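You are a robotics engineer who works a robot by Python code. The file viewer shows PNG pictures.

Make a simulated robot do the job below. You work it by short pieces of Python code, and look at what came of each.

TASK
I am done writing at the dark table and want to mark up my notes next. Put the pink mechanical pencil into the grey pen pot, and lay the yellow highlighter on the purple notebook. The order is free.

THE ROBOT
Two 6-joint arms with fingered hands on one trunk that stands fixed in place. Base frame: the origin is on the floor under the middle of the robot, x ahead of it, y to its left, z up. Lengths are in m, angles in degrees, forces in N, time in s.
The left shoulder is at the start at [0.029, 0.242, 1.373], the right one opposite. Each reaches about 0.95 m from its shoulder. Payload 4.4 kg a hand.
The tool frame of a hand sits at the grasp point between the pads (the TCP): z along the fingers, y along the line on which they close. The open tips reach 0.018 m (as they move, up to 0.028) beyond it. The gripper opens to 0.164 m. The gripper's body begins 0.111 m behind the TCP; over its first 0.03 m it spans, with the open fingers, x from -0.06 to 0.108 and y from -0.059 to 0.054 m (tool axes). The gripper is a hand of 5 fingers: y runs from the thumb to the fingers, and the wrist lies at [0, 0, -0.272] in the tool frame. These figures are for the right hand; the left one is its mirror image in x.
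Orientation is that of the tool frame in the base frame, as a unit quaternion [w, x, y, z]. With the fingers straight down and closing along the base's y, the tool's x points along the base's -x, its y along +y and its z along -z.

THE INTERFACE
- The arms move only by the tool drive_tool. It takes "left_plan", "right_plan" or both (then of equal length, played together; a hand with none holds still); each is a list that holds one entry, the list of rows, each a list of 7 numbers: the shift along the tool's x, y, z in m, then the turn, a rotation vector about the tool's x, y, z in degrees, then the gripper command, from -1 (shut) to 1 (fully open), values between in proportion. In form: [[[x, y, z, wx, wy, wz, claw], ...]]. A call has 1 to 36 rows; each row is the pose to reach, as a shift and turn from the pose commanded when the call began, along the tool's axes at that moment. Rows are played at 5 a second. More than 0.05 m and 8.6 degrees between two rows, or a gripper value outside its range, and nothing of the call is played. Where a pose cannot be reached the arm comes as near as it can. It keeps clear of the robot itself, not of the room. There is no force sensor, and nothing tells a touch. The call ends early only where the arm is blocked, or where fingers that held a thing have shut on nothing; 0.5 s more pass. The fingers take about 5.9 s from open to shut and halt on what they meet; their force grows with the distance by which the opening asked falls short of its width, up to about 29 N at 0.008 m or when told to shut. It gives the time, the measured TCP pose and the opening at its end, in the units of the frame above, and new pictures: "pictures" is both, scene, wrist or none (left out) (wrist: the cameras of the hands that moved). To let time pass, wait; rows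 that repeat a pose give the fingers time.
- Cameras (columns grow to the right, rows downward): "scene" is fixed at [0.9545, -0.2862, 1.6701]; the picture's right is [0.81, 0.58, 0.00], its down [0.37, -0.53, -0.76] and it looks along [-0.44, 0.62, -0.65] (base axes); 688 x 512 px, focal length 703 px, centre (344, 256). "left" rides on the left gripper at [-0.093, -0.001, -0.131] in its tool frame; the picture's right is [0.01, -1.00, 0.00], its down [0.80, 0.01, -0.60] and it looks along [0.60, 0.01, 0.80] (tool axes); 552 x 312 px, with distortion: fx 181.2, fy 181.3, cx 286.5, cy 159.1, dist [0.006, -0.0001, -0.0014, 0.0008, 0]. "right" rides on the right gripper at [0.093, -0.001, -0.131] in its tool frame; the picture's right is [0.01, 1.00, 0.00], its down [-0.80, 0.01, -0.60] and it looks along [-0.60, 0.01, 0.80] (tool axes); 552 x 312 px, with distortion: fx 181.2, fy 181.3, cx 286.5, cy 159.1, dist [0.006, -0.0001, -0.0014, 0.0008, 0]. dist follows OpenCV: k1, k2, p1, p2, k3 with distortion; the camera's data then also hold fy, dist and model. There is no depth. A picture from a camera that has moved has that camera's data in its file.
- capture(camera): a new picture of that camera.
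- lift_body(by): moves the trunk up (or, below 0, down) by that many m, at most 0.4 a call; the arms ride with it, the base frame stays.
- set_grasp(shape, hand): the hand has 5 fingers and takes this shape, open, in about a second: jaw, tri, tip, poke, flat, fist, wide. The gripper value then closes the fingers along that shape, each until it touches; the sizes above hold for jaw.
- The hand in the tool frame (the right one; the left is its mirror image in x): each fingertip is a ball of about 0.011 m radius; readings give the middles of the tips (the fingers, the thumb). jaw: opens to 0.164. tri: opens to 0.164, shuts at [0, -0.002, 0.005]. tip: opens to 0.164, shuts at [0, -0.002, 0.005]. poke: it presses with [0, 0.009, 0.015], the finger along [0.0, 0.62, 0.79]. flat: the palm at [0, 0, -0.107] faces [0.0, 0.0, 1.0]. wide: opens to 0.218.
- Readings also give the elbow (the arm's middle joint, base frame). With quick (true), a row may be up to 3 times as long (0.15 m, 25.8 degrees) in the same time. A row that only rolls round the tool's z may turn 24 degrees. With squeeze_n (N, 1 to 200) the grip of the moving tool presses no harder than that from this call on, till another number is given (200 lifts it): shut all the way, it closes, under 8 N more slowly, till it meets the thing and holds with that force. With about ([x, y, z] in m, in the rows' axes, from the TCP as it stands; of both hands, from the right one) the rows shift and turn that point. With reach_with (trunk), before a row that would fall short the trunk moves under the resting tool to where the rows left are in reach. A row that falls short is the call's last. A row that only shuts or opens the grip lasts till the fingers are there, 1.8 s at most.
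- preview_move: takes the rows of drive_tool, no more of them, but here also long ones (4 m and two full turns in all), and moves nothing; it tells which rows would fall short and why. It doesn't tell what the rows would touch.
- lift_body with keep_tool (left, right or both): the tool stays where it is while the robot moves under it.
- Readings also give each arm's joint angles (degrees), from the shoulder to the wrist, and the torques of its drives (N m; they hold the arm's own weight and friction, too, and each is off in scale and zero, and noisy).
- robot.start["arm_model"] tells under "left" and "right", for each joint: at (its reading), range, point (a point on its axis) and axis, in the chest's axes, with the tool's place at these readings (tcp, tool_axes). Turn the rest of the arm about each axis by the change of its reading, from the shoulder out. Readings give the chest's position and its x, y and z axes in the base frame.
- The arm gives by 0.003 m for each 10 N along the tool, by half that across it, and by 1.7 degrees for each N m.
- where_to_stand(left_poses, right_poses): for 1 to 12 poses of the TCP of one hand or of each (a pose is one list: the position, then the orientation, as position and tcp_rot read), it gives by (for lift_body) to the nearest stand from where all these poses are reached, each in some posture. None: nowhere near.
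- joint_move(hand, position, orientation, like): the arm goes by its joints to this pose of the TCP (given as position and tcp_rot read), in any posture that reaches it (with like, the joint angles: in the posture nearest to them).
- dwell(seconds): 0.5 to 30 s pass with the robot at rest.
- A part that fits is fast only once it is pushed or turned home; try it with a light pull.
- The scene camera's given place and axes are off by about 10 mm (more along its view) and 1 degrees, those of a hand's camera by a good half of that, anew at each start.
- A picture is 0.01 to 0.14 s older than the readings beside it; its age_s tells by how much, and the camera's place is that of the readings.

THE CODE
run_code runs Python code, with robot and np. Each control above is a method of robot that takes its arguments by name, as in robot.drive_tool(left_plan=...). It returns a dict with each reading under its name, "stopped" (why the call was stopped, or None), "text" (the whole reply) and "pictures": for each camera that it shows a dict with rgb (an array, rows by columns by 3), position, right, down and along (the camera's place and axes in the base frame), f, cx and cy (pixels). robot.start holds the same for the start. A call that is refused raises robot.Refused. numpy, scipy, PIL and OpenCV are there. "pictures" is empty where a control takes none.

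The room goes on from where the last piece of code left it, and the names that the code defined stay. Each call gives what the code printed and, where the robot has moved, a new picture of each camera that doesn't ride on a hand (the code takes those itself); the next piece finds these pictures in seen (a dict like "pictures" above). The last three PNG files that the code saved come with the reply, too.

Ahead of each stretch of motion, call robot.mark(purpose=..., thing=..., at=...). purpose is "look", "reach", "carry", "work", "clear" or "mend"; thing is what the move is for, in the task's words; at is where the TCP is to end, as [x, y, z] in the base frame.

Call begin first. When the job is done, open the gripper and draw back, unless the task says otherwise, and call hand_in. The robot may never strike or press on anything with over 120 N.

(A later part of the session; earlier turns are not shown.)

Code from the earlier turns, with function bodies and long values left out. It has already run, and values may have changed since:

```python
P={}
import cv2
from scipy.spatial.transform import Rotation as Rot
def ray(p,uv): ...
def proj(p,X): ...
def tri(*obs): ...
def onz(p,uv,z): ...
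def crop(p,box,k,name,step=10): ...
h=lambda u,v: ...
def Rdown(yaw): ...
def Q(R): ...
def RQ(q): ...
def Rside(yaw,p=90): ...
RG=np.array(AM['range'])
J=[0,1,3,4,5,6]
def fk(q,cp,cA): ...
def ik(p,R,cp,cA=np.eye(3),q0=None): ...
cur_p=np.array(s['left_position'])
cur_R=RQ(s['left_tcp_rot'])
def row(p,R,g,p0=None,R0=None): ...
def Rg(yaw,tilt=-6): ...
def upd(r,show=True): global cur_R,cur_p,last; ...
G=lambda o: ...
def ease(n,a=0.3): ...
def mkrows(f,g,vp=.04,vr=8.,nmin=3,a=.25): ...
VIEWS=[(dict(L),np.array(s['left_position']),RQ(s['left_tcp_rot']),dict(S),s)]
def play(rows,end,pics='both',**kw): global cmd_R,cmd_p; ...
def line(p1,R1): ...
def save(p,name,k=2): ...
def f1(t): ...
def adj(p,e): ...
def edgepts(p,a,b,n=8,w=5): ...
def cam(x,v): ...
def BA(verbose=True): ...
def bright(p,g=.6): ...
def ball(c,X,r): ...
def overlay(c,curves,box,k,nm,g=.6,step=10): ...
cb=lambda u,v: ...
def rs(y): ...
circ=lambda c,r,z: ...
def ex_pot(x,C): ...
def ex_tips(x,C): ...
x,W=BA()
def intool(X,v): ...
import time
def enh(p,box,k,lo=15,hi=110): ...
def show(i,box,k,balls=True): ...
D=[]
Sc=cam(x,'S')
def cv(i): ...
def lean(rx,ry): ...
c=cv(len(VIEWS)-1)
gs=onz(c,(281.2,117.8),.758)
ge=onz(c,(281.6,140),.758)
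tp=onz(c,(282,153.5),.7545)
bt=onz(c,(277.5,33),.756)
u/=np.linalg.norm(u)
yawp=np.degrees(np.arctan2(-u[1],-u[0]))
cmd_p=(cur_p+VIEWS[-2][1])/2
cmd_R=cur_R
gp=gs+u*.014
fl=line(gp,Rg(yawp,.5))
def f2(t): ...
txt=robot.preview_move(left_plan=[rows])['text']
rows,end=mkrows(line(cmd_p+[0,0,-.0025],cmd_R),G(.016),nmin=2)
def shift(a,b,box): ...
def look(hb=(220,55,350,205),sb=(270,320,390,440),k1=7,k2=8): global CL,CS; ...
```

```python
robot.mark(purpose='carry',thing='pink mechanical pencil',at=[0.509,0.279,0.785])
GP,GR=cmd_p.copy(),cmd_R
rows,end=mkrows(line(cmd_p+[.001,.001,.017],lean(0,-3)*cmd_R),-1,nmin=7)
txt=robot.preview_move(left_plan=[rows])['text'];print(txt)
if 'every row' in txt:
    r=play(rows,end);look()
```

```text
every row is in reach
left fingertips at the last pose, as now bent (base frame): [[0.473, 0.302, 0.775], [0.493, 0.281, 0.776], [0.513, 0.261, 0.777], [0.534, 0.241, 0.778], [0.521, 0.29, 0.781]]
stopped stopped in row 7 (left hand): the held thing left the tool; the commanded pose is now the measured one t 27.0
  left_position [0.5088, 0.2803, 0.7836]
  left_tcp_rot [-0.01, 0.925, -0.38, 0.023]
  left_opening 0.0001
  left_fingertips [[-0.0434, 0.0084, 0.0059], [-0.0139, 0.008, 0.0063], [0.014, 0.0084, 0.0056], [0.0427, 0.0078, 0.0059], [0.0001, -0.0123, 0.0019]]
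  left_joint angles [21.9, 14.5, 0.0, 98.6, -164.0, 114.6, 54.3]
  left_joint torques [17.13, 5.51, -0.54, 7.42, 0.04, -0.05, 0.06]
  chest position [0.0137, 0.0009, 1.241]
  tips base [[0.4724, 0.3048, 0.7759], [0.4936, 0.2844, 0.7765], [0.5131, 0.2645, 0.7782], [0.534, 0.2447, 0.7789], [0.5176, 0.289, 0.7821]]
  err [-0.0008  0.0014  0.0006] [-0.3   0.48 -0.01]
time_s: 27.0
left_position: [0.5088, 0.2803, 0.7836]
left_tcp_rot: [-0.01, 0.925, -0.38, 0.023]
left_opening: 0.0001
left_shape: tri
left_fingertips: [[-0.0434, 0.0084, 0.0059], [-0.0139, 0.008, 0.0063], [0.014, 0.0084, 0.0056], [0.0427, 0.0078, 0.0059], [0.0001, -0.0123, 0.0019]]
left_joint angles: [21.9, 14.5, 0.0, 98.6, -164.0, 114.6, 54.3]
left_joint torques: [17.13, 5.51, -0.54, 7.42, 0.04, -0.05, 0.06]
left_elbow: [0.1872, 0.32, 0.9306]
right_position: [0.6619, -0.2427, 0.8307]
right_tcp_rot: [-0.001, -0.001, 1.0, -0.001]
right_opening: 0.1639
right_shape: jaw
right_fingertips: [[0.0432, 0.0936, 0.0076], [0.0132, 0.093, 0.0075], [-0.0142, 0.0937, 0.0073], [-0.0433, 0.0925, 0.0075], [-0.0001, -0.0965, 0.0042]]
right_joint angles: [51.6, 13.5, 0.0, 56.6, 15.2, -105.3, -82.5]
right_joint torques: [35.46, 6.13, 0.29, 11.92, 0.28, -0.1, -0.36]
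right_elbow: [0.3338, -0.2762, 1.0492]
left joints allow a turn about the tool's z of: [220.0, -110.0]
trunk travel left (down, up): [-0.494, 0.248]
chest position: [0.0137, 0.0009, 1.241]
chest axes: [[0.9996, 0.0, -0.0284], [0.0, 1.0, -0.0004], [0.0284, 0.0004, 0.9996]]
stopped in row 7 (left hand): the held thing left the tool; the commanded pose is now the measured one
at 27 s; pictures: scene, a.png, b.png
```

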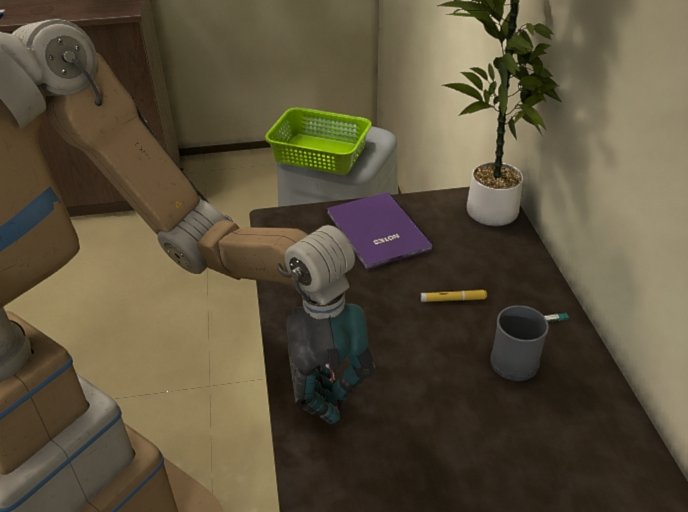

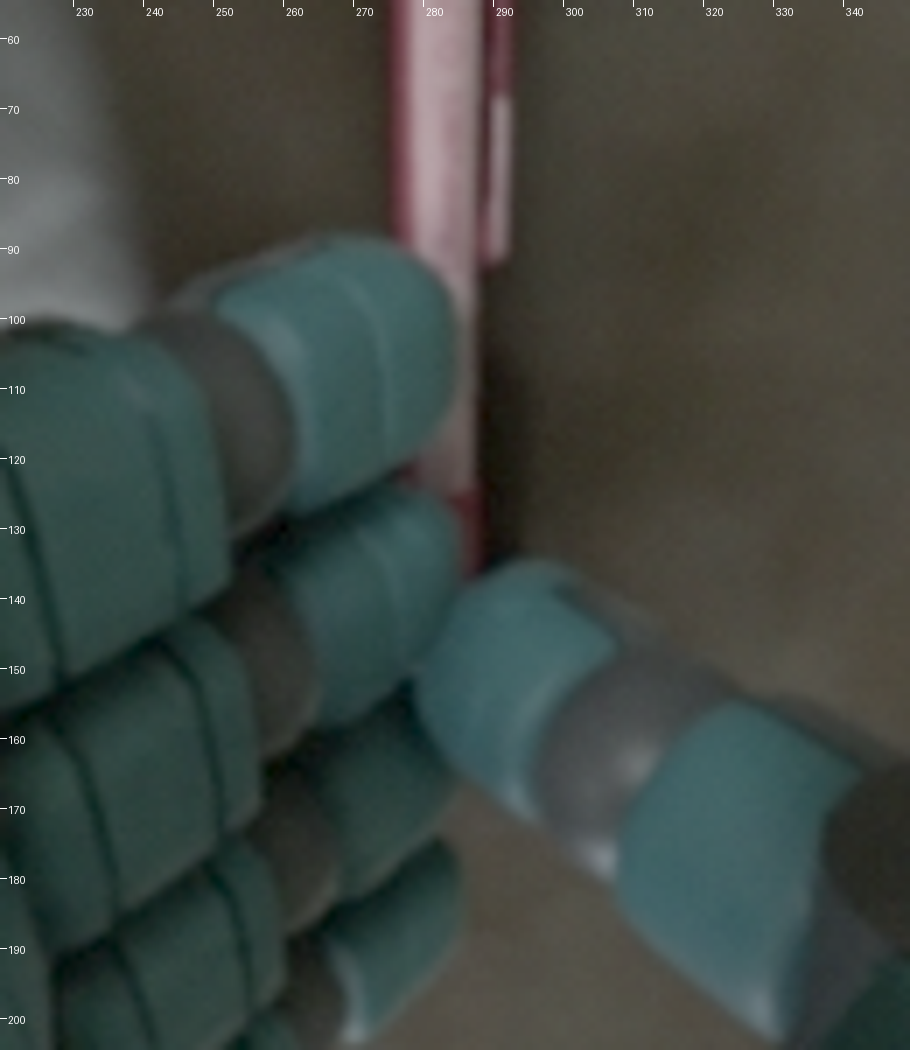

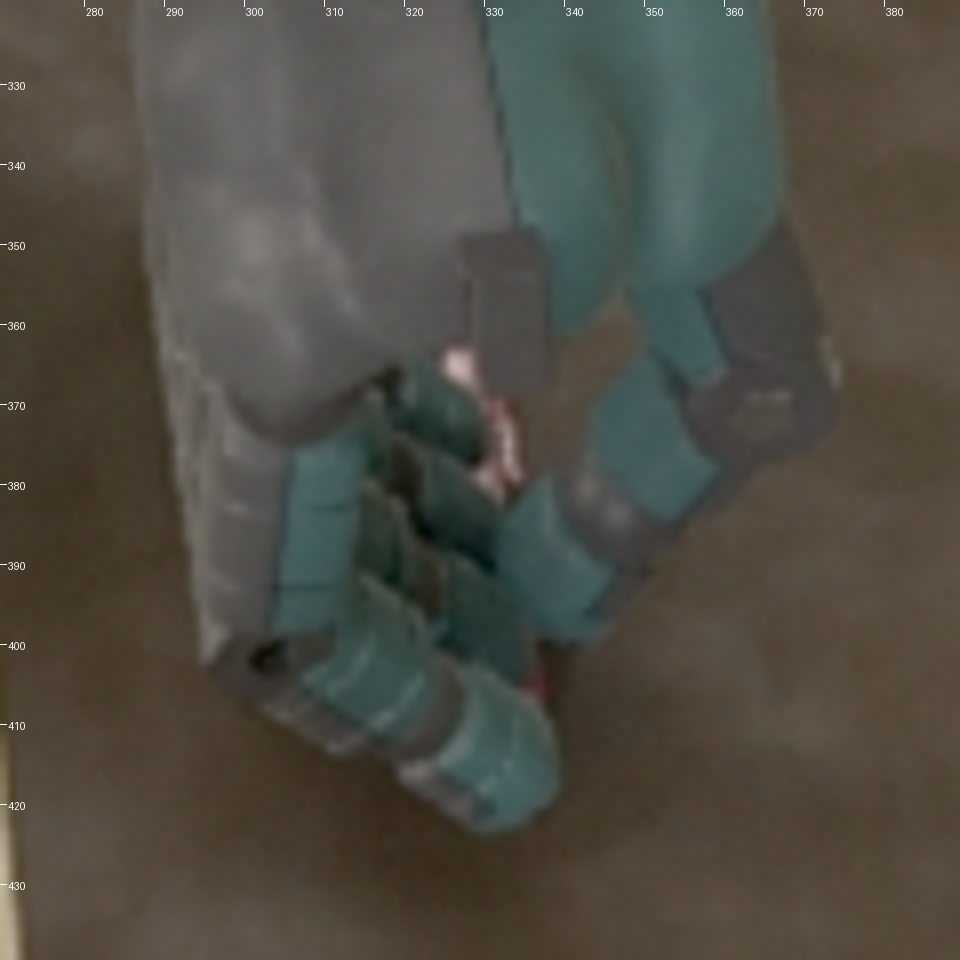

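```python
cmd_p,cmd_R=cur_p.copy(),cur_R
aE,dE=x[13:15];NE=np.array([np.cos(aE),np.sin(aE),0]);TE=np.array([-NE[1],NE[0],0])
dof=np.mean(D[3:],0)
def chest(dz):
    a=.0095+(-dz/.13)*.019
    return np.array([.0095+(-dz/.13)*.0045,.001,1.3706+dz])+dof,Rot.from_euler('y',a).as_matrix().T
def ikf(p,R,dz):
    best=None
    for q7 in(-120,0,120):
        sv=RG.copy();RG[4]=[-270,90];RG[5]=[1,170];RG[6]=[-360,360]
        q,e,pts=ik(np.array(p),R,*chest(dz),[10,30,0,90,-140,90,q7]);RG[:]=sv
        if best is None or e<best[1]-1e-4:best=(q,e,pts)
        if e<1e-4:break
    best[0][6]=(best[0][6]+180)%360-180
    return best
Ry=lambda a:Rot.from_euler('y',a,degrees=True)
for dz in(.05,0,-.06,-.13):
  print('dz',dz)
  for sE in(-.12,-.06,0,.06,.12,.2,.28):
    E=NE*dE+TE*sE;yw=215;w=np.array([np.cos(np.radians(yw)),np.sin(np.radians(yw)),0])
    a=ikf(E-w*.05+[0,0,.77],Rg(yw,0),dz);b=ikf(E+w*.023+[0,0,.76],Rg(yw,0)*Ry(16),dz)
    print(' ',sE,E[:2].round(2),a[0][J].round(0),round(a[1],3),b[0][J].round(0),round(b[1],3),b[2][3].round(2))
```

```text
dz 0.05
  -0.12 [0.41 0.24] [  10.    6.   79. -174.   89.  127.] 0.0 [  -9.  -13.   95. -201.   73.  123.] 0.0 [0.   0.16 1.07]
  -0.06 [0.36 0.28] [   3.   10.   86. -170.   90.  125.] 0.0 [ -16.   -8.  102. -195.   73.  120.] 0.0 [-0.04  0.19  1.07]
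  0 [0.32 0.32] [  -3.   16.   92. -164.   89.  125.] 0.0 [ -22.   -2.  106. -188.   72.  120.] 0.0 [-0.08  0.23  1.08]
  0.06 [0.28 0.36] [  -9.   22.   95. -158.   86.  124.] 0.0 [ -28.    6.  109. -181.   69.  121.] 0.0 [-0.12  0.27  1.09]
  0.12 [0.24 0.41] [ -15.   29.   97. -151.   82.  124.] 0.0 [ -33.   14.  111. -174.   65.  123.] 0.0 [-0.15  0.31  1.12]
  0.2 [0.18 0.46] [ -23.   39.   97. -141.   74.  122.] 0.0 [ -41.   26.  109. -165.   56.  126.] 0.0 [-0.19  0.37  1.16]
  0.28 [0.12 0.52] [ -30.   47.   94. -132.   64.  118.] 0.0 [ -47.   36.  105. -156.   44.  127.] 0.0 [-0.22  0.42  1.22]
dz 0
  -0.12 [0.41 0.24] [  10.    6.   89. -173.   98.  128.] 0.0 [ -10.  -15.  105. -202.   80.  119.] 0.0 [-0.    0.15  1.03]
  -0.06 [0.36 0.28] [   3.   12.   96. -168.   98.  127.] 0.0 [ -17.  -10.  111. -196.   81.  117.] 0.0 [-0.04  0.18  1.02]
  0 [0.32 0.32] [  -3.   18.  101. -161.   97.  128.] 0.0 [ -23.   -2.  116. -188.   80.  118.] 0.0 [-0.08  0.22  1.03]
  0.06 [0.28 0.36] [ -10.   26.  104. -154.   93.  128.] 0.0 [ -29.    7.  119. -180.   77.  121.] 0.0 [-0.13  0.28  1.05]
  0.12 [0.24 0.41] [ -16.   35.  106. -146.   87.  129.] 0.0 [ -35.   17.  120. -172.   72.  125.] 0.0 [-0.17  0.33  1.08]
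  0.2 [0.18 0.46] [ -26.   46.  106. -136.   76.  129.] 0.0 [ -44.   31.  119. -162.   61.  131.] 0.0 [-0.2   0.4   1.14]
  0.28 [0.12 0.52] [ -35.   56.  102. -126.   64.  125.] 0.0 [ -52.   43.  114. -155.   46.  135.] 0.0 [-0.22  0.45  1.21]
dz -0.06
  -0.12 [0.41 0.24] [  12.    8.   98. -171.  108.  130.] 0.0 [  -9.  -18.  115. -205.   89.  114.] 0.0 [0.01 0.13 0.97]
  -0.06 [0.36 0.28] [   5.   14.  105. -165.  108.  130.] 0.0 [ -15.  -12.  121. -197.   91.  114.] 0.0 [-0.03  0.17  0.97]
  0 [0.32 0.32] [  -2.   23.  110. -156.  106.  132.] 0.0 [ -22.   -2.  126. -188.   90.  117.] 0.0 [-0.08  0.22  0.97]
  0.06 [0.28 0.36] [  -9.   32.  113. -147.  100.  135.] 0.0 [ -29.   10.  129. -178.   87.  123.] 0.0 [-0.13  0.29  0.99]
  0.12 [0.24 0.41] [ -17.   43.  115. -138.   91.  137.] 0.0 [ -36.   24.  131. -168.   80.  131.] 0.0 [-0.17  0.37  1.04]
  0.2 [0.18 0.46] [ -29.   58.  115. -128.   75.  138.] 0.0 [ -47.   42.  129. -159.   64.  142.] 0.0 [-0.2   0.45  1.13]
  0.28 [0.12 0.52] [ -42.   71.  111. -118.   57.  134.] 0.0 [ -59.   58.  124. -156.   45.  151.] 0.0 [-0.21  0.51  1.23]
dz -0.13
  -0.12 [0.41 0.24] [  15.   11.  107. -167.  120.  133.] 0.0 [  -5.  -21.  124. -209.  101.  109.] 0.0 [0.03 0.11 0.91]
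  -0.06 [0.36 0.28] [   8.   19.  114. -158.  119.  136.] 0.0 [ -11.  -13.  131. -200.  103.  110.] 0.0 [-0.01  0.16  0.89]
  0 [0.32 0.32] [   1.   30.  119. -147.  115.  141.] 0.0 [ -18.    0.  137. -187.  104.  117.] 0.0 [-0.06  0.24  0.89]
  0.06 [0.28 0.36] [  -7.   43.  122. -136.  105.  145.] 0.0 [ -26.   17.  140. -172.  100.  130.] 0.0 [-0.11  0.34  0.93]
  0.12 [0.24 0.41] [ -18.   58.  124. -126.   91.  148.] 0.0 [ -36.   38.  142. -160.   87.  144.] 0.0 [-0.16  0.44  1.01]
  0.2 [0.18 0.46] [ -36.   81.  123. -114.   63.  150.] 0.0 [ -54.   66.  140. -155.   61.  164.] 0.0 [-0.16  0.54  1.17]
  0.28 [0.12 0.52] [ -63.  111.  117. -105.   25.  153.] 0.009 [ -66.   79.  134. -162.   44.  178.] 0.019 [-0.13  0.56  1.25]
at 27 s; pictures: none, as the robot has not moved
```

```python
yw=215;w=np.array([np.cos(np.radians(yw)),np.sin(np.radians(yw)),0])
for sE in(.11,.13,.15,.17):
    E=NE*dE+TE*sE
    for th in(12,15):
        for z in(.762,.80):
            b=ikf(E+w*.028+[0,0,z],Rg(yw,0)*Ry(th),-.13);print(sE,th,z,b[0][J].round(0),round(b[1],3),b[2][3].round(2))
sE=.15;E=NE*dE+TE*sE
A0=np.array([.509,.279,.77]);A3=E-w*.049+[0,0,.77];A1=np.array([.44,.42,.77]);A2=A3-w*.0+np.array([.1,.01,0])
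def drag(t):
    p=(1-t)**3*A0+3*t*(1-t)**2*A1+3*t*t*(1-t)*A2+t**3*A3
    return p,Rg(135+(yw-135)*t,0)
for t in np.linspace(0,1,11):
    p,R=drag(t);b=ikf(p,R,-.13);e_=p+R.apply([-.101,0,0]);print(round(t,1),p[:2].round(3),b[0][J].round(0),round(b[1],3),'end inside',round(e_@NE-dE,3))
rows=[row(*drag(t),-1,cmd_p,cmd_R) for t in np.linspace(0,1,16)]
rows+=[row(E+w*.028+[0,0,z],Rg(yw,0)*Ry(15),-1,cmd_p,cmd_R) for z in(.78,.762,.79)]
print(robot.preview_move(left_plan=[rows])['text'])
crop(bright(P['right']),(370,0,552,120),6,'a.png');save(bright(VIEWS[-1][0]),'b.png')
```

```text
0.11 12 0.762 [ -32.   38.  141. -155.   92.  145.] 0.0 [-0.14  0.45  1.  ]
0.11 12 0.8 [ -31.   51.  144. -145.   92.  155.] 0.011 [-0.11  0.51  1.05]
0.11 15 0.762 [ -34.   35.  142. -160.   91.  142.] 0.0 [-0.15  0.43  0.99]
0.11 15 0.8 [ -32.   48.  144. -150.   91.  153.] 0.018 [-0.12  0.49  1.03]
0.13 12 0.762 [ -36.   46.  141. -152.   86.  149.] 0.0 [-0.15  0.48  1.04]
0.13 12 0.8 [ -36.   61.  144. -143.   82.  161.] 0.01 [-0.11  0.54  1.1 ]
0.13 15 0.762 [ -38.   42.  142. -157.   85.  147.] 0.0 [-0.16  0.46  1.03]
0.13 15 0.8 [ -37.   58.  144. -147.   82.  159.] 0.017 [-0.12  0.53  1.09]
0.15 12 0.762 [ -41.   53.  141. -150.   79.  154.] 0.0 [-0.15  0.51  1.08]
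0.15 12 0.8 [ -43.   72.  144. -142.   71.  168.] 0.009 [-0.1   0.57  1.17]
0.15 15 0.762 [ -42.   49.  142. -155.   79.  152.] 0.0 [-0.17  0.49  1.07]
0.15 15 0.8 [ -44.   68.  144. -147.   71.  166.] 0.015 [-0.12  0.56  1.15]
0.17 12 0.762 [ -45.   60.  140. -148.   72.  158.] 0.0 [-0.15  0.53  1.13]
0.17 12 0.8 [ -51.   85.  144. -145.   60.  178.] 0.005 [-0.07  0.58  1.24]
0.17 15 0.762 [ -47.   57.  141. -154.   72.  157.] 0.0 [-0.17  0.52  1.11]
0.17 15 0.8 [ -51.   80.  144. -149.   61.  176.] 0.012 [-0.09  0.58  1.22]
0.0 [0.509 0.279] [  24.   14.   94. -164.  115.   53.] 0.0 end inside 0.103
0.1 [0.488 0.318] [  20.   20.   97. -158.  114.   62.] 0.0 end inside 0.102
0.2 [0.466 0.352] [  16.   26.  100. -152.  113.   71.] 0.0 end inside 0.096
0.3 [0.443 0.381] [  12.   32.  103. -146.  111.   80.] 0.0 end inside 0.087
0.4 [0.419 0.405] [   8.   37.  105. -141.  108.   89.] 0.0 end inside 0.074
0.5 [0.394 0.424] [   4.   42.  108. -136.  105.   98.] 0.0 end inside 0.059
0.6 [0.369 0.438] [  -1.   47.  111. -132.  102.  108.] 0.0 end inside 0.041
0.7 [0.342 0.448] [  -6.   52.  114. -128.   98.  118.] 0.0 end inside 0.02
0.8 [0.314 0.454] [ -12.   57.  117. -125.   93.  128.] 0.0 end inside -0.002
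0.9 [0.286 0.456] [ -18.   61.  120. -123.   88.  138.] 0.0 end inside -0.026
1.0 [0.256 0.455] [ -24.   66.  124. -121.   82.  149.] 0.0 end inside -0.051
left hand would fall short: row 19 (row 19: joint 3 at its end (1 is at the shoulder); short by 0.01 m and 0.0 degrees; the last pose is in reach with the trunk moved by 0.05 m; with reach_with the robot looks for a place from which the rows are in reach)
left fingertips at the last pose, as now bent (base frame): [[0.165, 0.381, 0.772], [0.188, 0.397, 0.779], [0.21, 0.413, 0.787], [0.233, 0.429, 0.794], [0.187, 0.421, 0.787]]
at 27 s; pictures: scene, a.png, b.png
```

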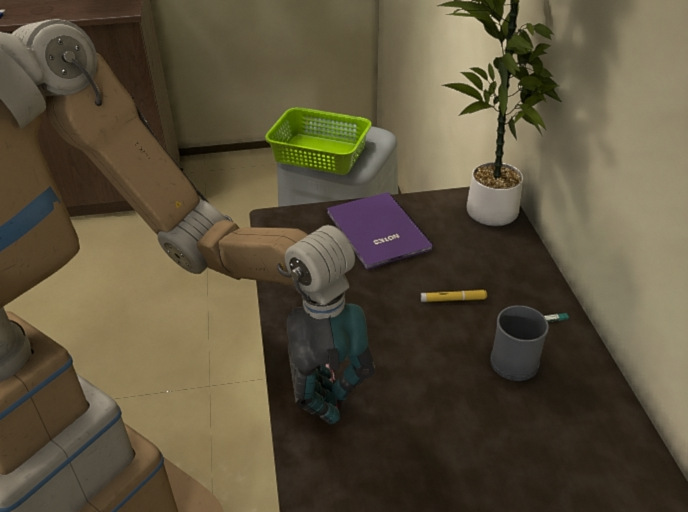

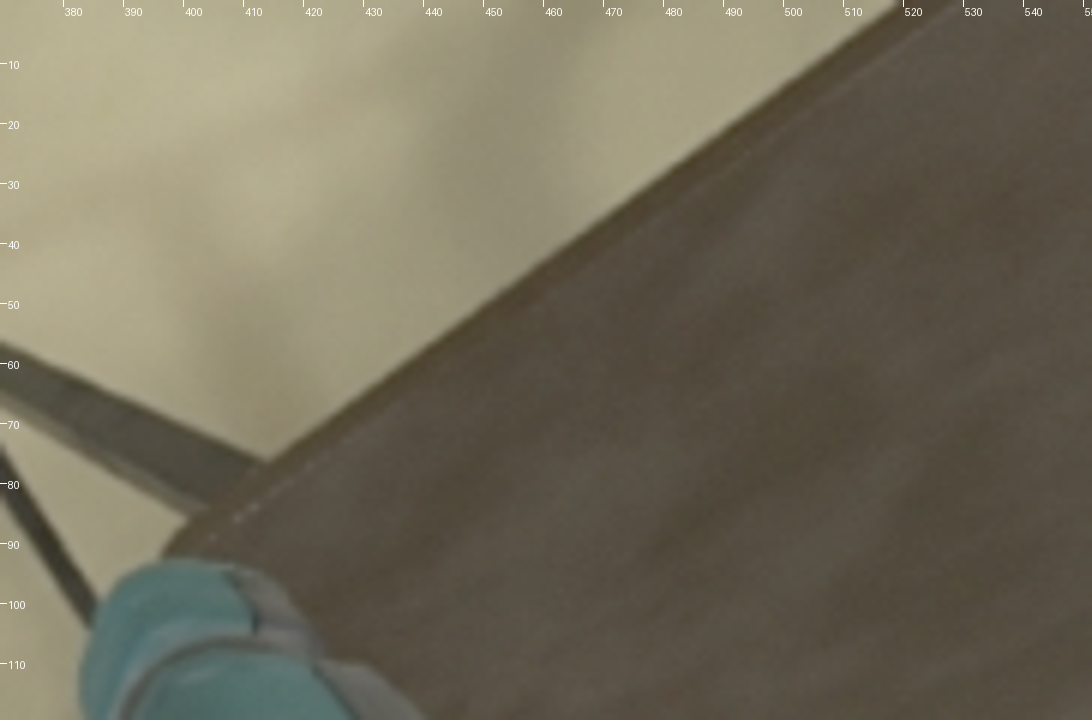

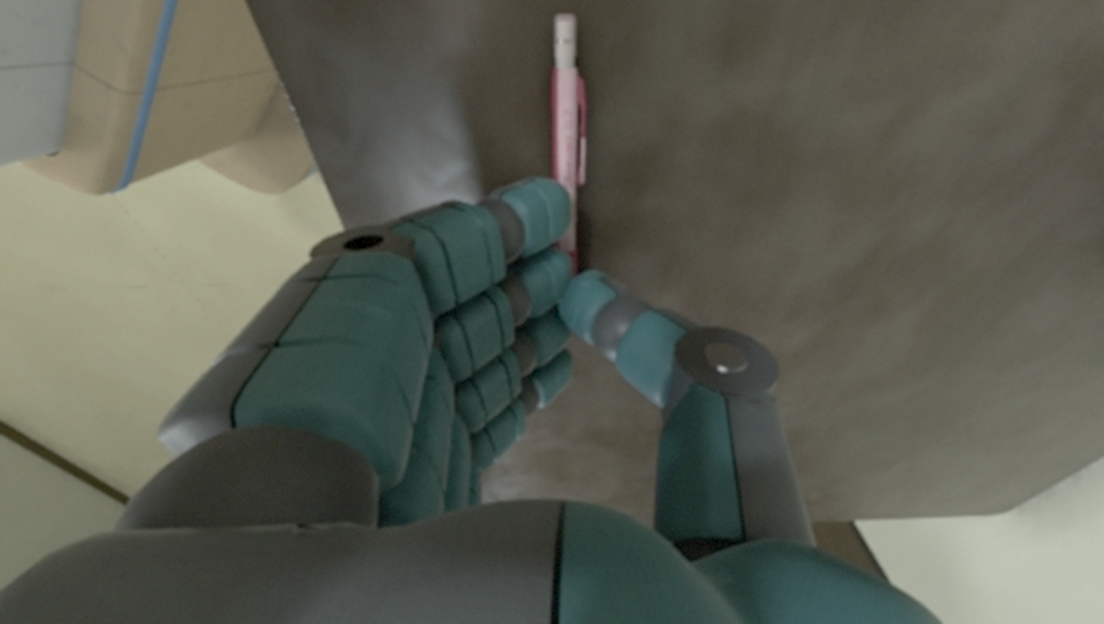

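```python
c=cv(len(VIEWS)-1)
gs=onz(c,(282.5,125),.758);en=onz(c,h(566,16),.7545);print(gs,en)
u=gs-en;u[2]=0;u/=np.linalg.norm(u);yawp=np.degrees(np.arctan2(-u[1],-u[0]));print(yawp)
gp=gs+u*.013+Rg(yawp,0).apply([0,.001,0]);gp[2]=.7688;print(gp)
robot.mark(purpose='mend',thing='pink mechanical pencil',at=[float(v) for v in gp])
rows,end=mkrows(line(gp,Rg(yawp,0)),G(.012),nmin=8,a=.4)
txt=robot.preview_move(left_plan=[rows])['text'];print(txt)
if 'every row' in txt:
    r=play(rows,end)
    r=play([[0,0,0,0,0,0,-1.]]*3,(cmd_p,cmd_R),squeeze_n=9)
    time.sleep(.6);look((220,0,350,205),k1=5)
```

```text
[0.4987 0.2916 0.758 ] [0.4394 0.3527 0.7545]
134.09466281453987
[0.507  0.2816 0.7688]
every row is in reach
left fingertips at the last pose, as now bent (base frame): [[0.471, 0.306, 0.762], [0.492, 0.286, 0.762], [0.511, 0.265, 0.762], [0.531, 0.245, 0.762], [0.516, 0.289, 0.766]]
stopped None t 29.1
  left_position [0.5065, 0.2809, 0.7702]
  left_tcp_rot [0.0, 0.921, -0.388, 0.0]
  left_opening 0.0116
  left_fingertips [[-0.0434, 0.0169, 0.0067], [-0.0138, 0.0166, 0.0072], [0.0143, 0.0171, 0.0069], [0.0432, 0.017, 0.0079], [0.0004, -0.0198, 0.0032]]
  left_joint angles [23.0, 14.4, 0.0, 94.5, -164.0, 114.7, 52.7]
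  left_joint torques [15.7, 4.96, -0.47, 6.2, 0.39, -0.16, 0.01]
  chest position [0.0132, 0.0009, 1.241]
  tips base [[0.4641, 0.3002, 0.7635], [0.485, 0.2792, 0.763], [0.5043, 0.2587, 0.7633], [0.5245, 0.2381, 0.7623], [0.5209, 0.2944, 0.767]]
  err [-0.0005 -0.0007  0.0014] [-0.    0.    0.22]
stopped None t 30.5
  left_position [0.5084, 0.2814, 0.77]
  left_tcp_rot [0.0, 0.921, -0.39, 0.001]
  left_opening 0.0002
  left_fingertips [[-0.0429, 0.0094, 0.0058], [-0.0139, 0.0104, 0.0063], [0.0145, 0.0103, 0.0062], [0.0424, 0.01, 0.0061], [0.0001, -0.0153, 0.0025]]
  left_joint angles [23.0, 14.4, 0.0, 94.5, -163.9, 114.7, 52.7]
  left_joint torques [15.78, 5.57, -0.49, 6.07, 0.24, 0.18, 0.04]
  chest position [0.0133, 0.0007, 1.241]
  tips base [[0.4718, 0.3057, 0.7641], [0.4913, 0.2841, 0.7637], [0.5111, 0.2638, 0.7638], [0.5307, 0.244, 0.764], [0.5195, 0.292, 0.7675]]
  err [ 0.0014 -0.0002  0.0012] [-0.04 -0.11  0.  ]
at 31 s; pictures: scene, a.png, b.png
```

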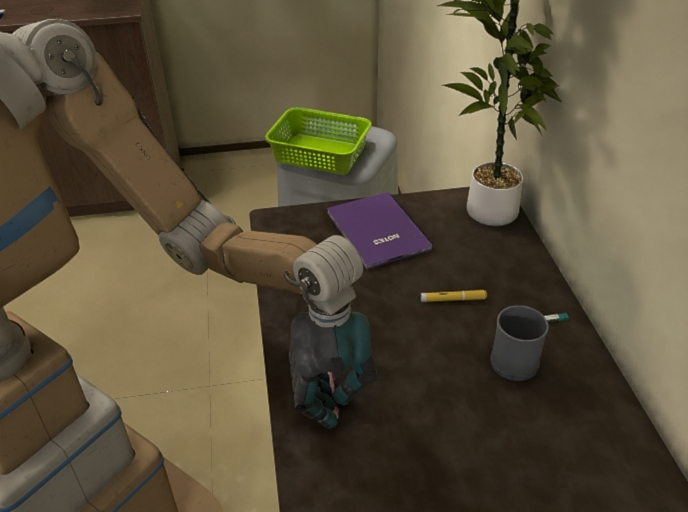

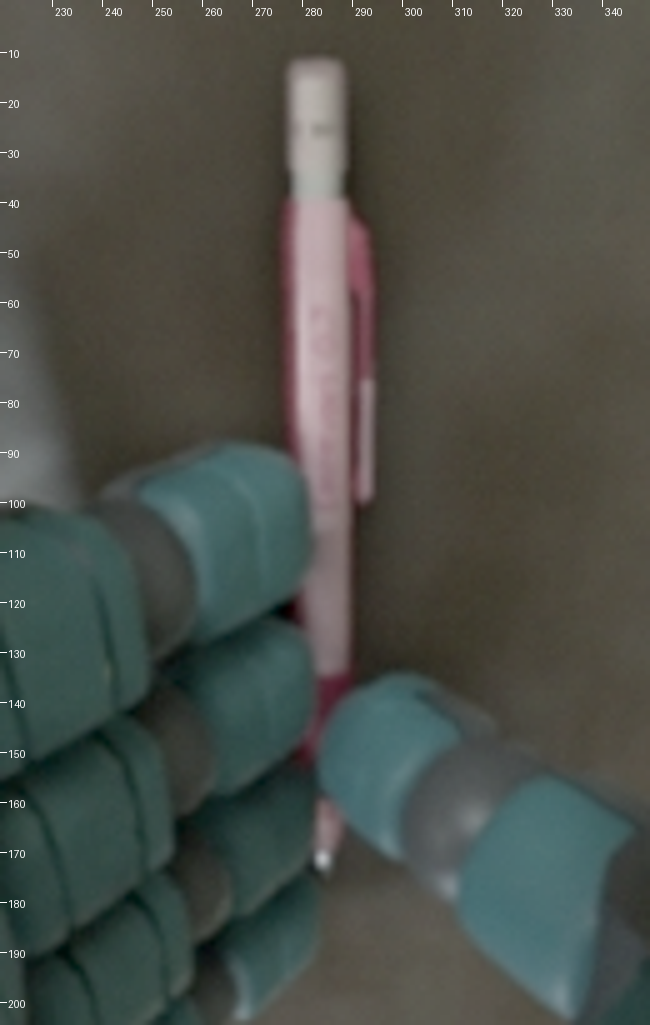

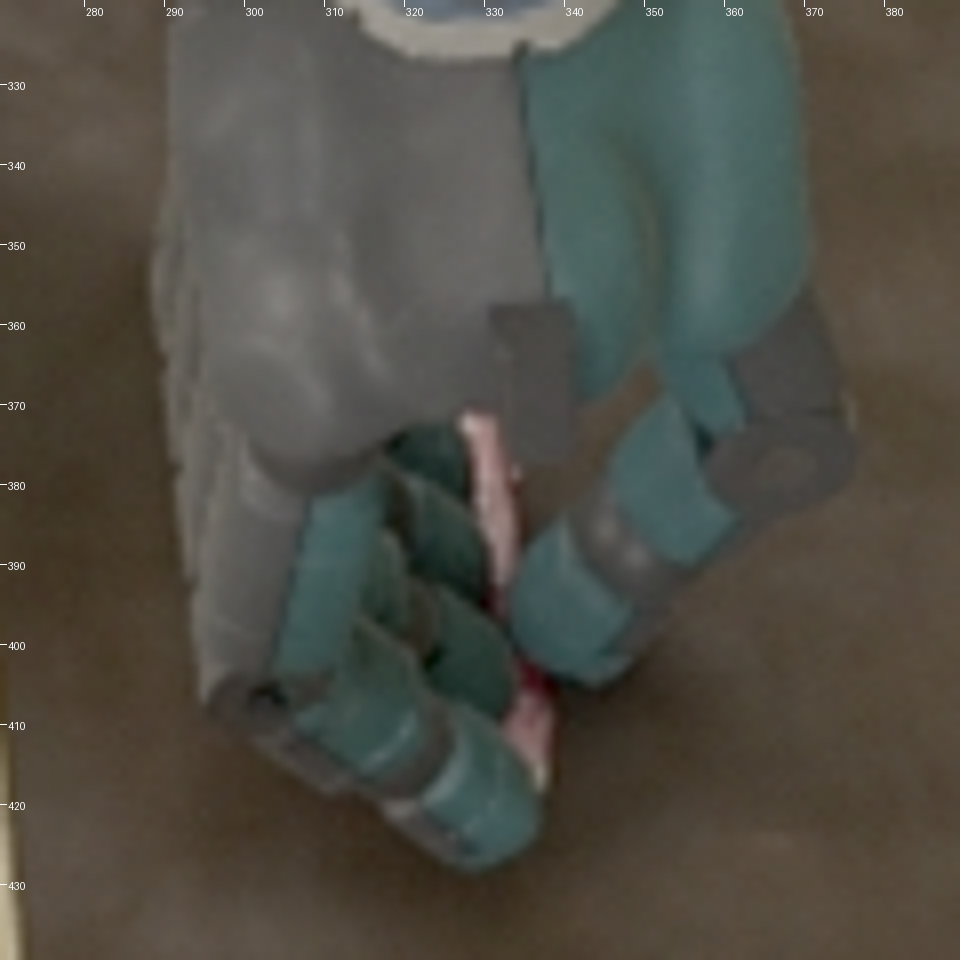

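```python
sE=.14;E=NE*dE+TE*sE
zd=cmd_p[2]-.0012
A0=cmd_p.copy();A3=E-w*.049+[0,0,zd];A1=np.array([.44,.42,zd]);A2=A3+np.array([.1,.01,0]);y0=yawp
def drag(t):
    p=(1-t)**3*A0+3*t*(1-t)**2*A1+3*t*t*(1-t)*A2+t**3*A3
    p[2]=A0[2]+(zd-A0[2])*min(1,t/.01)
    return p,Rg(y0+(yw-y0)*t,0)
robot.mark(purpose='mend',thing='pink mechanical pencil',at=[float(v) for v in A3])
rows,end=mkrows(lambda t:drag(.35*t),-1,vp=.012)
txt=robot.preview_move(left_plan=[rows])['text'];print(len(rows),txt)
if 'every row' in txt:
    r=play(rows,end);look((220,0,350,205),(250,250,400,420),5,6)
```

```text
17 every row is in reach
left fingertips at the last pose, as now bent (base frame): [[0.389, 0.395, 0.761], [0.416, 0.386, 0.761], [0.443, 0.378, 0.761], [0.471, 0.369, 0.761], [0.437, 0.406, 0.764]]
stopped None t 34.4
  left_position [0.4341, 0.3905, 0.7699]
  left_tcp_rot [0.001, 0.988, -0.154, 0.006]
  left_opening 0.0
  left_fingertips [[-0.0429, 0.0094, 0.0058], [-0.0139, 0.0104, 0.0063], [0.0145, 0.0103, 0.0062], [0.0424, 0.01, 0.0061], [0.0001, -0.0153, 0.0025]]
  left_joint angles [10.1, 33.8, 0.0, 104.4, -144.0, 109.4, 83.7]
  left_joint torques [7.41, 11.25, -0.41, 3.94, -0.33, 0.71, 0.04]
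  chest position [0.0127, 0.0009, 1.241]
  tips base [[0.3904, 0.3946, 0.7636], [0.4178, 0.3848, 0.7634], [0.4448, 0.3763, 0.7639], [0.4715, 0.368, 0.7643], [0.4389, 0.405, 0.7674]]
  err [ 0.0016 -0.0017  0.0023] [-0.22 -0.66 -0.13]
at 34 s; pictures: scene, a.png, b.png
```

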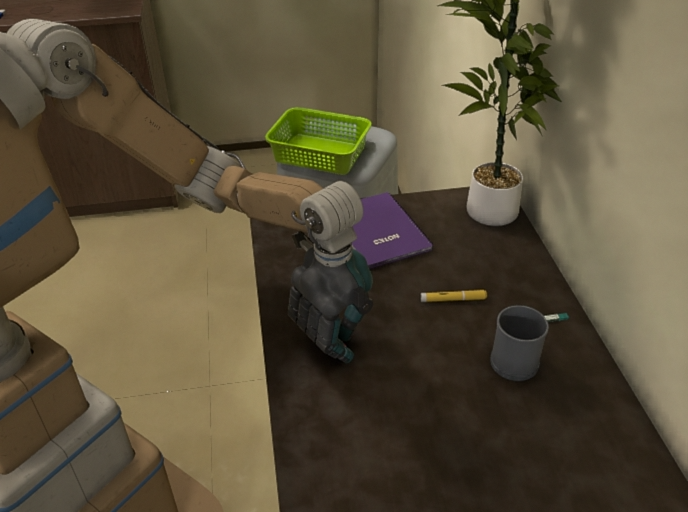

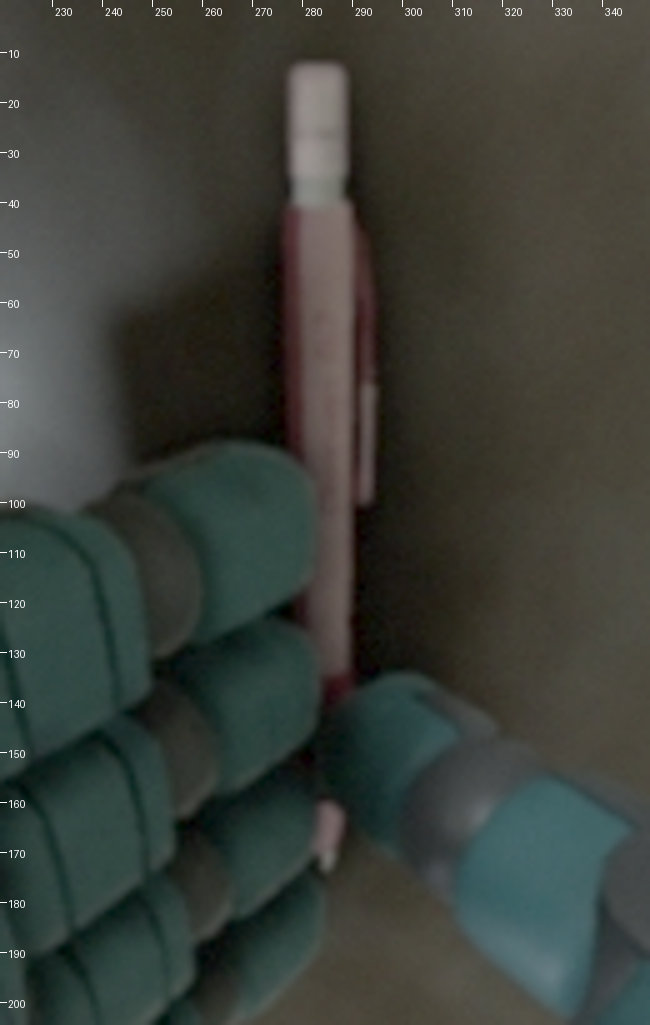

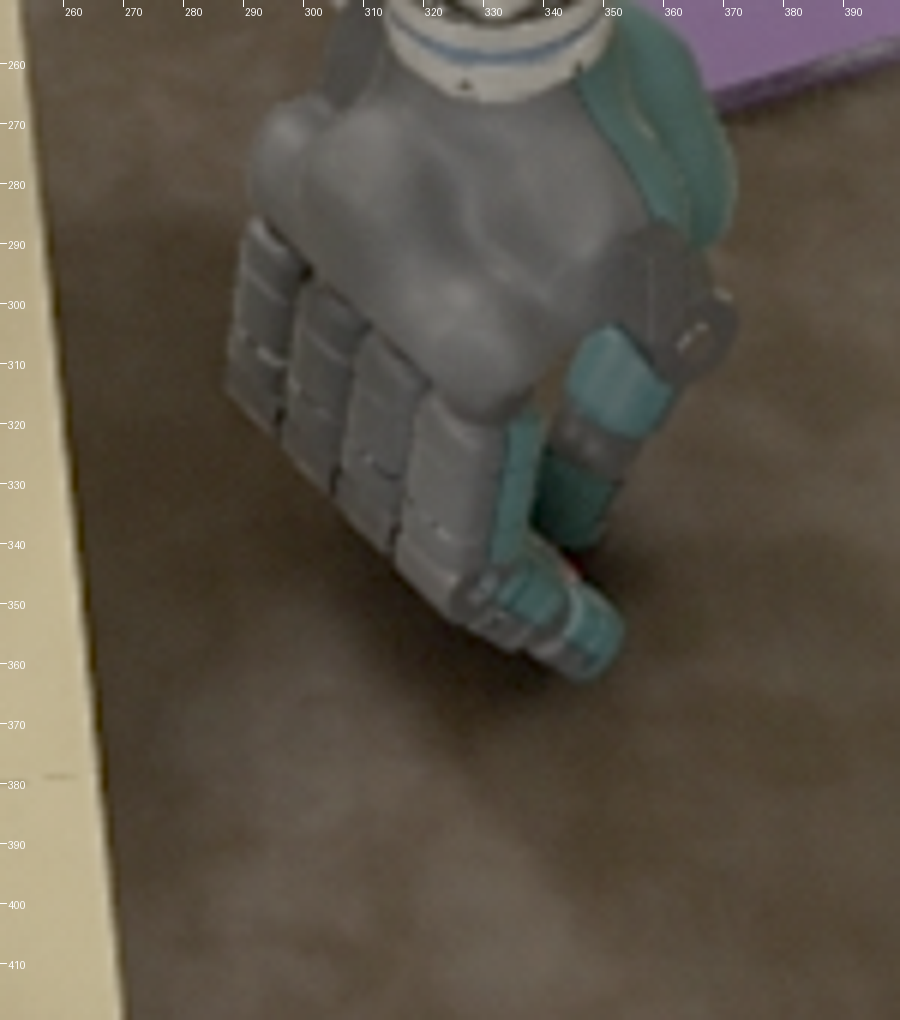

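```python
def d2(t):
    tt=.35+.57*t;p,_=drag(tt);return p,Rg(y0+(yw-y0)*(.35+.65*t),0)
rows,end=mkrows(d2,-1,vp=.014)
txt=robot.preview_move(left_plan=[rows])['text'];print(len(rows),txt)
if 'every row' in txt:
    r=play(rows,end);look((180,0,390,205),(220,200,370,350),5,6);save(bright(CL),'c.png')
```

```text
16 every row is in reach
left fingertips at the last pose, as now bent (base frame): [[0.258, 0.416, 0.76], [0.281, 0.433, 0.76], [0.304, 0.449, 0.761], [0.328, 0.465, 0.761], [0.278, 0.461, 0.763]]
stopped None t 37.8
  left_position [0.2894, 0.4503, 0.7705]
  left_tcp_rot [0.001, 0.954, 0.3, 0.005]
  left_opening 0.0
  left_fingertips [[-0.0429, 0.0094, 0.0058], [-0.0139, 0.0104, 0.0063], [0.0145, 0.0103, 0.0062], [0.0424, 0.01, 0.0061], [0.0001, -0.0153, 0.0025]]
  left_joint angles [-16.8, 59.0, 0.0, 121.4, -124.8, 89.1, 146.5]
  left_joint torques [-0.76, 12.44, -0.4, 2.24, 0.64, 0.87, 0.08]
  chest position [0.0125, 0.0024, 1.2411]
  tips base [[0.2597, 0.418, 0.7644], [0.284, 0.4338, 0.7641], [0.3072, 0.4502, 0.7645], [0.33, 0.4664, 0.7648], [0.2808, 0.4629, 0.7679]]
  err [0.0025 0.0009 0.0029] [ 0.06 -0.58 -0.09]
at 38 s; pictures: scene, a.png, b.png, c.png
```

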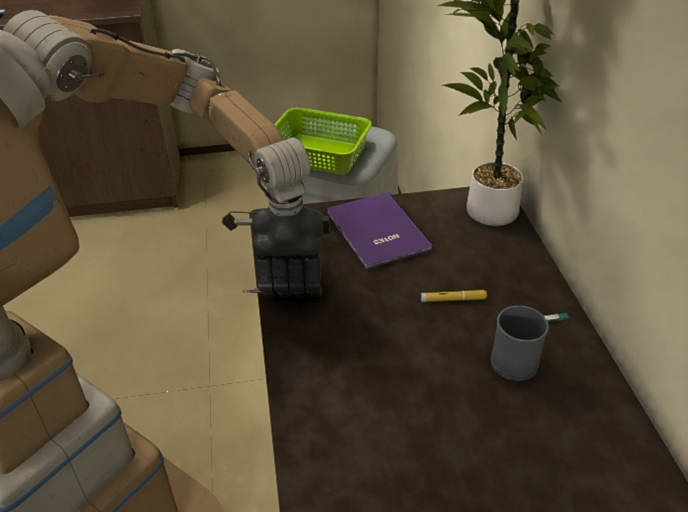

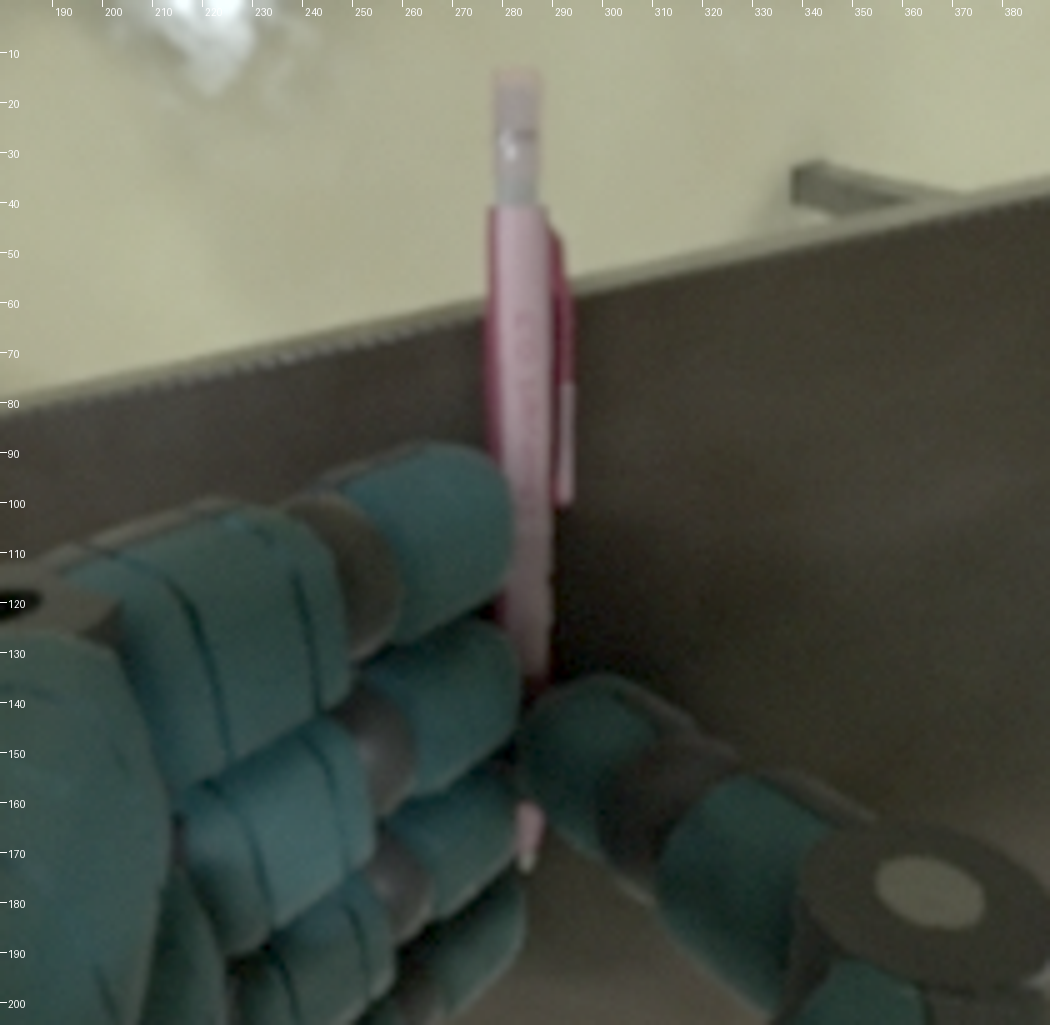

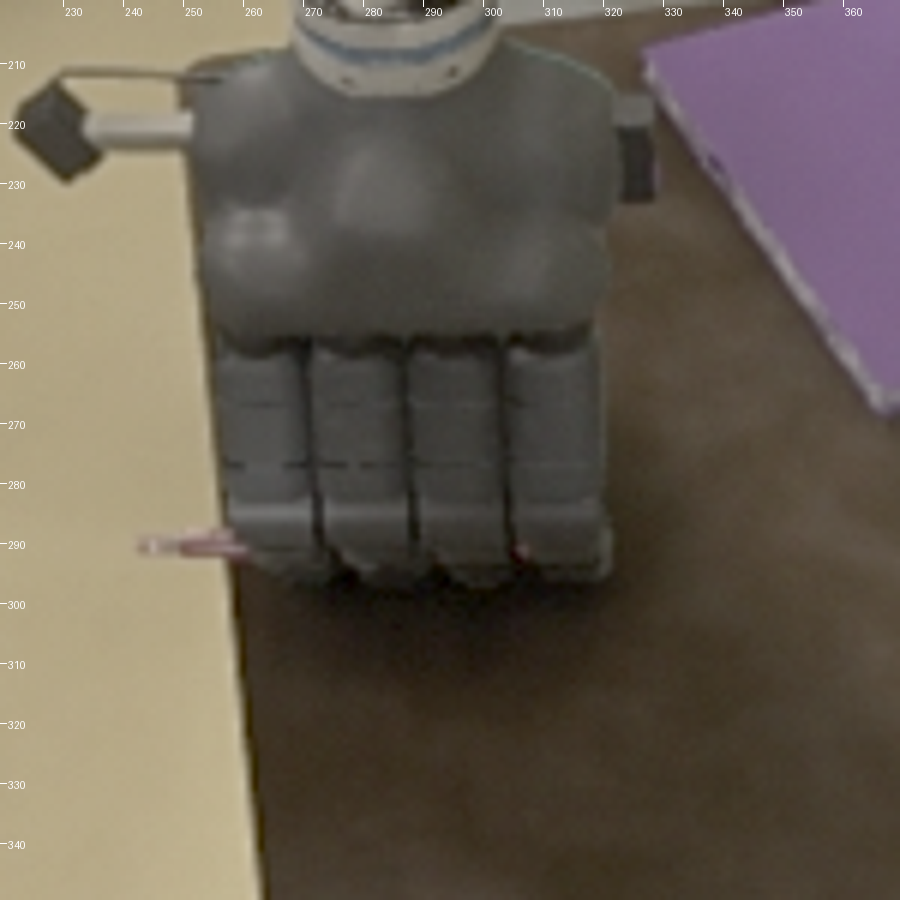

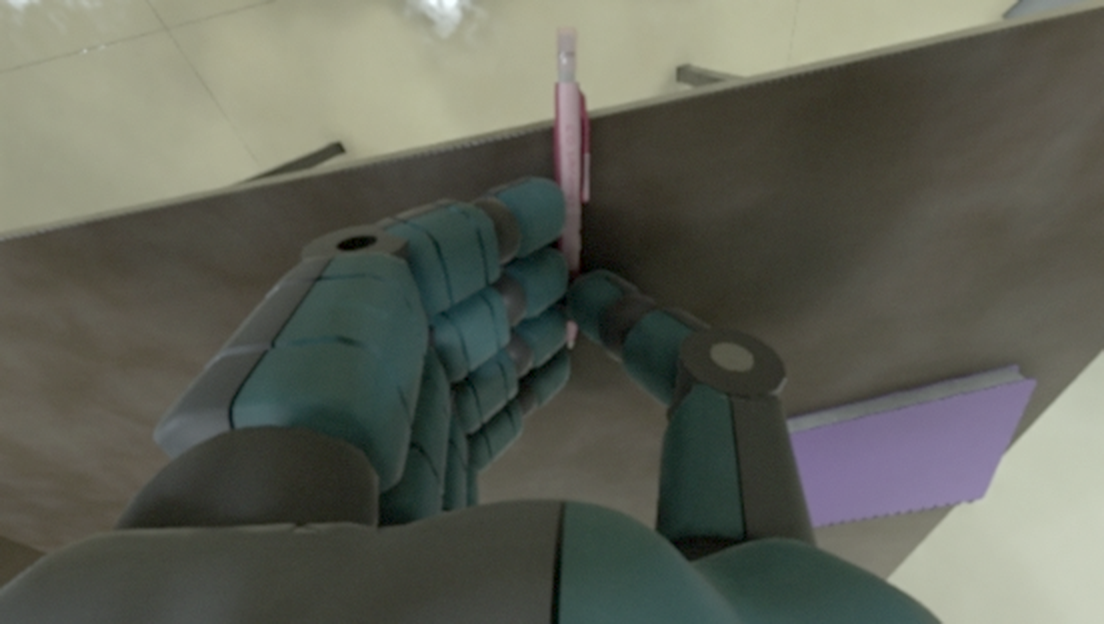

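```python
c=cv(len(VIEWS)-1)
en=onz(c,(283,13.3),.754);eo=onz(c,(283,57.8),.7465);ei=onz(c,(283,61),.749);gs=onz(c,(285,136),.758);ce=onz(c,(292,100.5),.753)
print(en,eo,ei,'overhang',(en-eo)@w,(en-ei)@w,'grip start',(en-gs)@w,'clip end',(en-ce)@w,'edge',eo@NE,ei@NE)
print('scene',(onz(Sc,(242,290.5),.754)-onz(Sc,(257,293),.7475))@w)
d=.049-(en-eo)@w;print(d)
if .01<d<.03:
    rows,end=mkrows(line(cmd_p+w*d,cmd_R),-1,vp=.006)
    r=play(rows,end);look((180,0,390,205),(200,200,350,350),5,6)
```

```text
[0.2085 0.3941 0.754 ] [0.23   0.4084 0.7465] [0.2314 0.4094 0.749 ] overhang 0.025762676208932578 0.027501699599115796 grip start 0.08652715219706629 clip end 0.05588039935439066 edge 0.45112396095129037 0.45283800192482787
scene 0.02820775561631788
0.023237323791067424
stopped None t 39.4
  left_position [0.2708, 0.4348, 0.7704]
  left_tcp_rot [0.0, 0.954, 0.299, 0.005]
  left_opening 0.0
  left_fingertips [[-0.0429, 0.0094, 0.0058], [-0.0139, 0.0104, 0.0063], [0.0145, 0.0103, 0.0062], [0.0424, 0.01, 0.0061], [0.0001, -0.0153, 0.0025]]
  left_joint angles [-19.5, 58.4, 0.0, 125.2, -126.4, 89.4, 148.6]
  left_joint torques [-0.72, 11.29, -0.49, 3.33, 1.11, 0.34, 0.09]
  chest position [0.012, 0.0028, 1.2411]
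  tips base [[0.241, 0.4026, 0.7642], [0.2654, 0.4183, 0.764], [0.2886, 0.4346, 0.7644], [0.3114, 0.4508, 0.7647], [0.2622, 0.4474, 0.7679]]
  err [ 0.003  -0.0012  0.0028] [ 0.17 -0.55 -0.2 ]
at 39 s; pictures: scene, a.png, b.png
```

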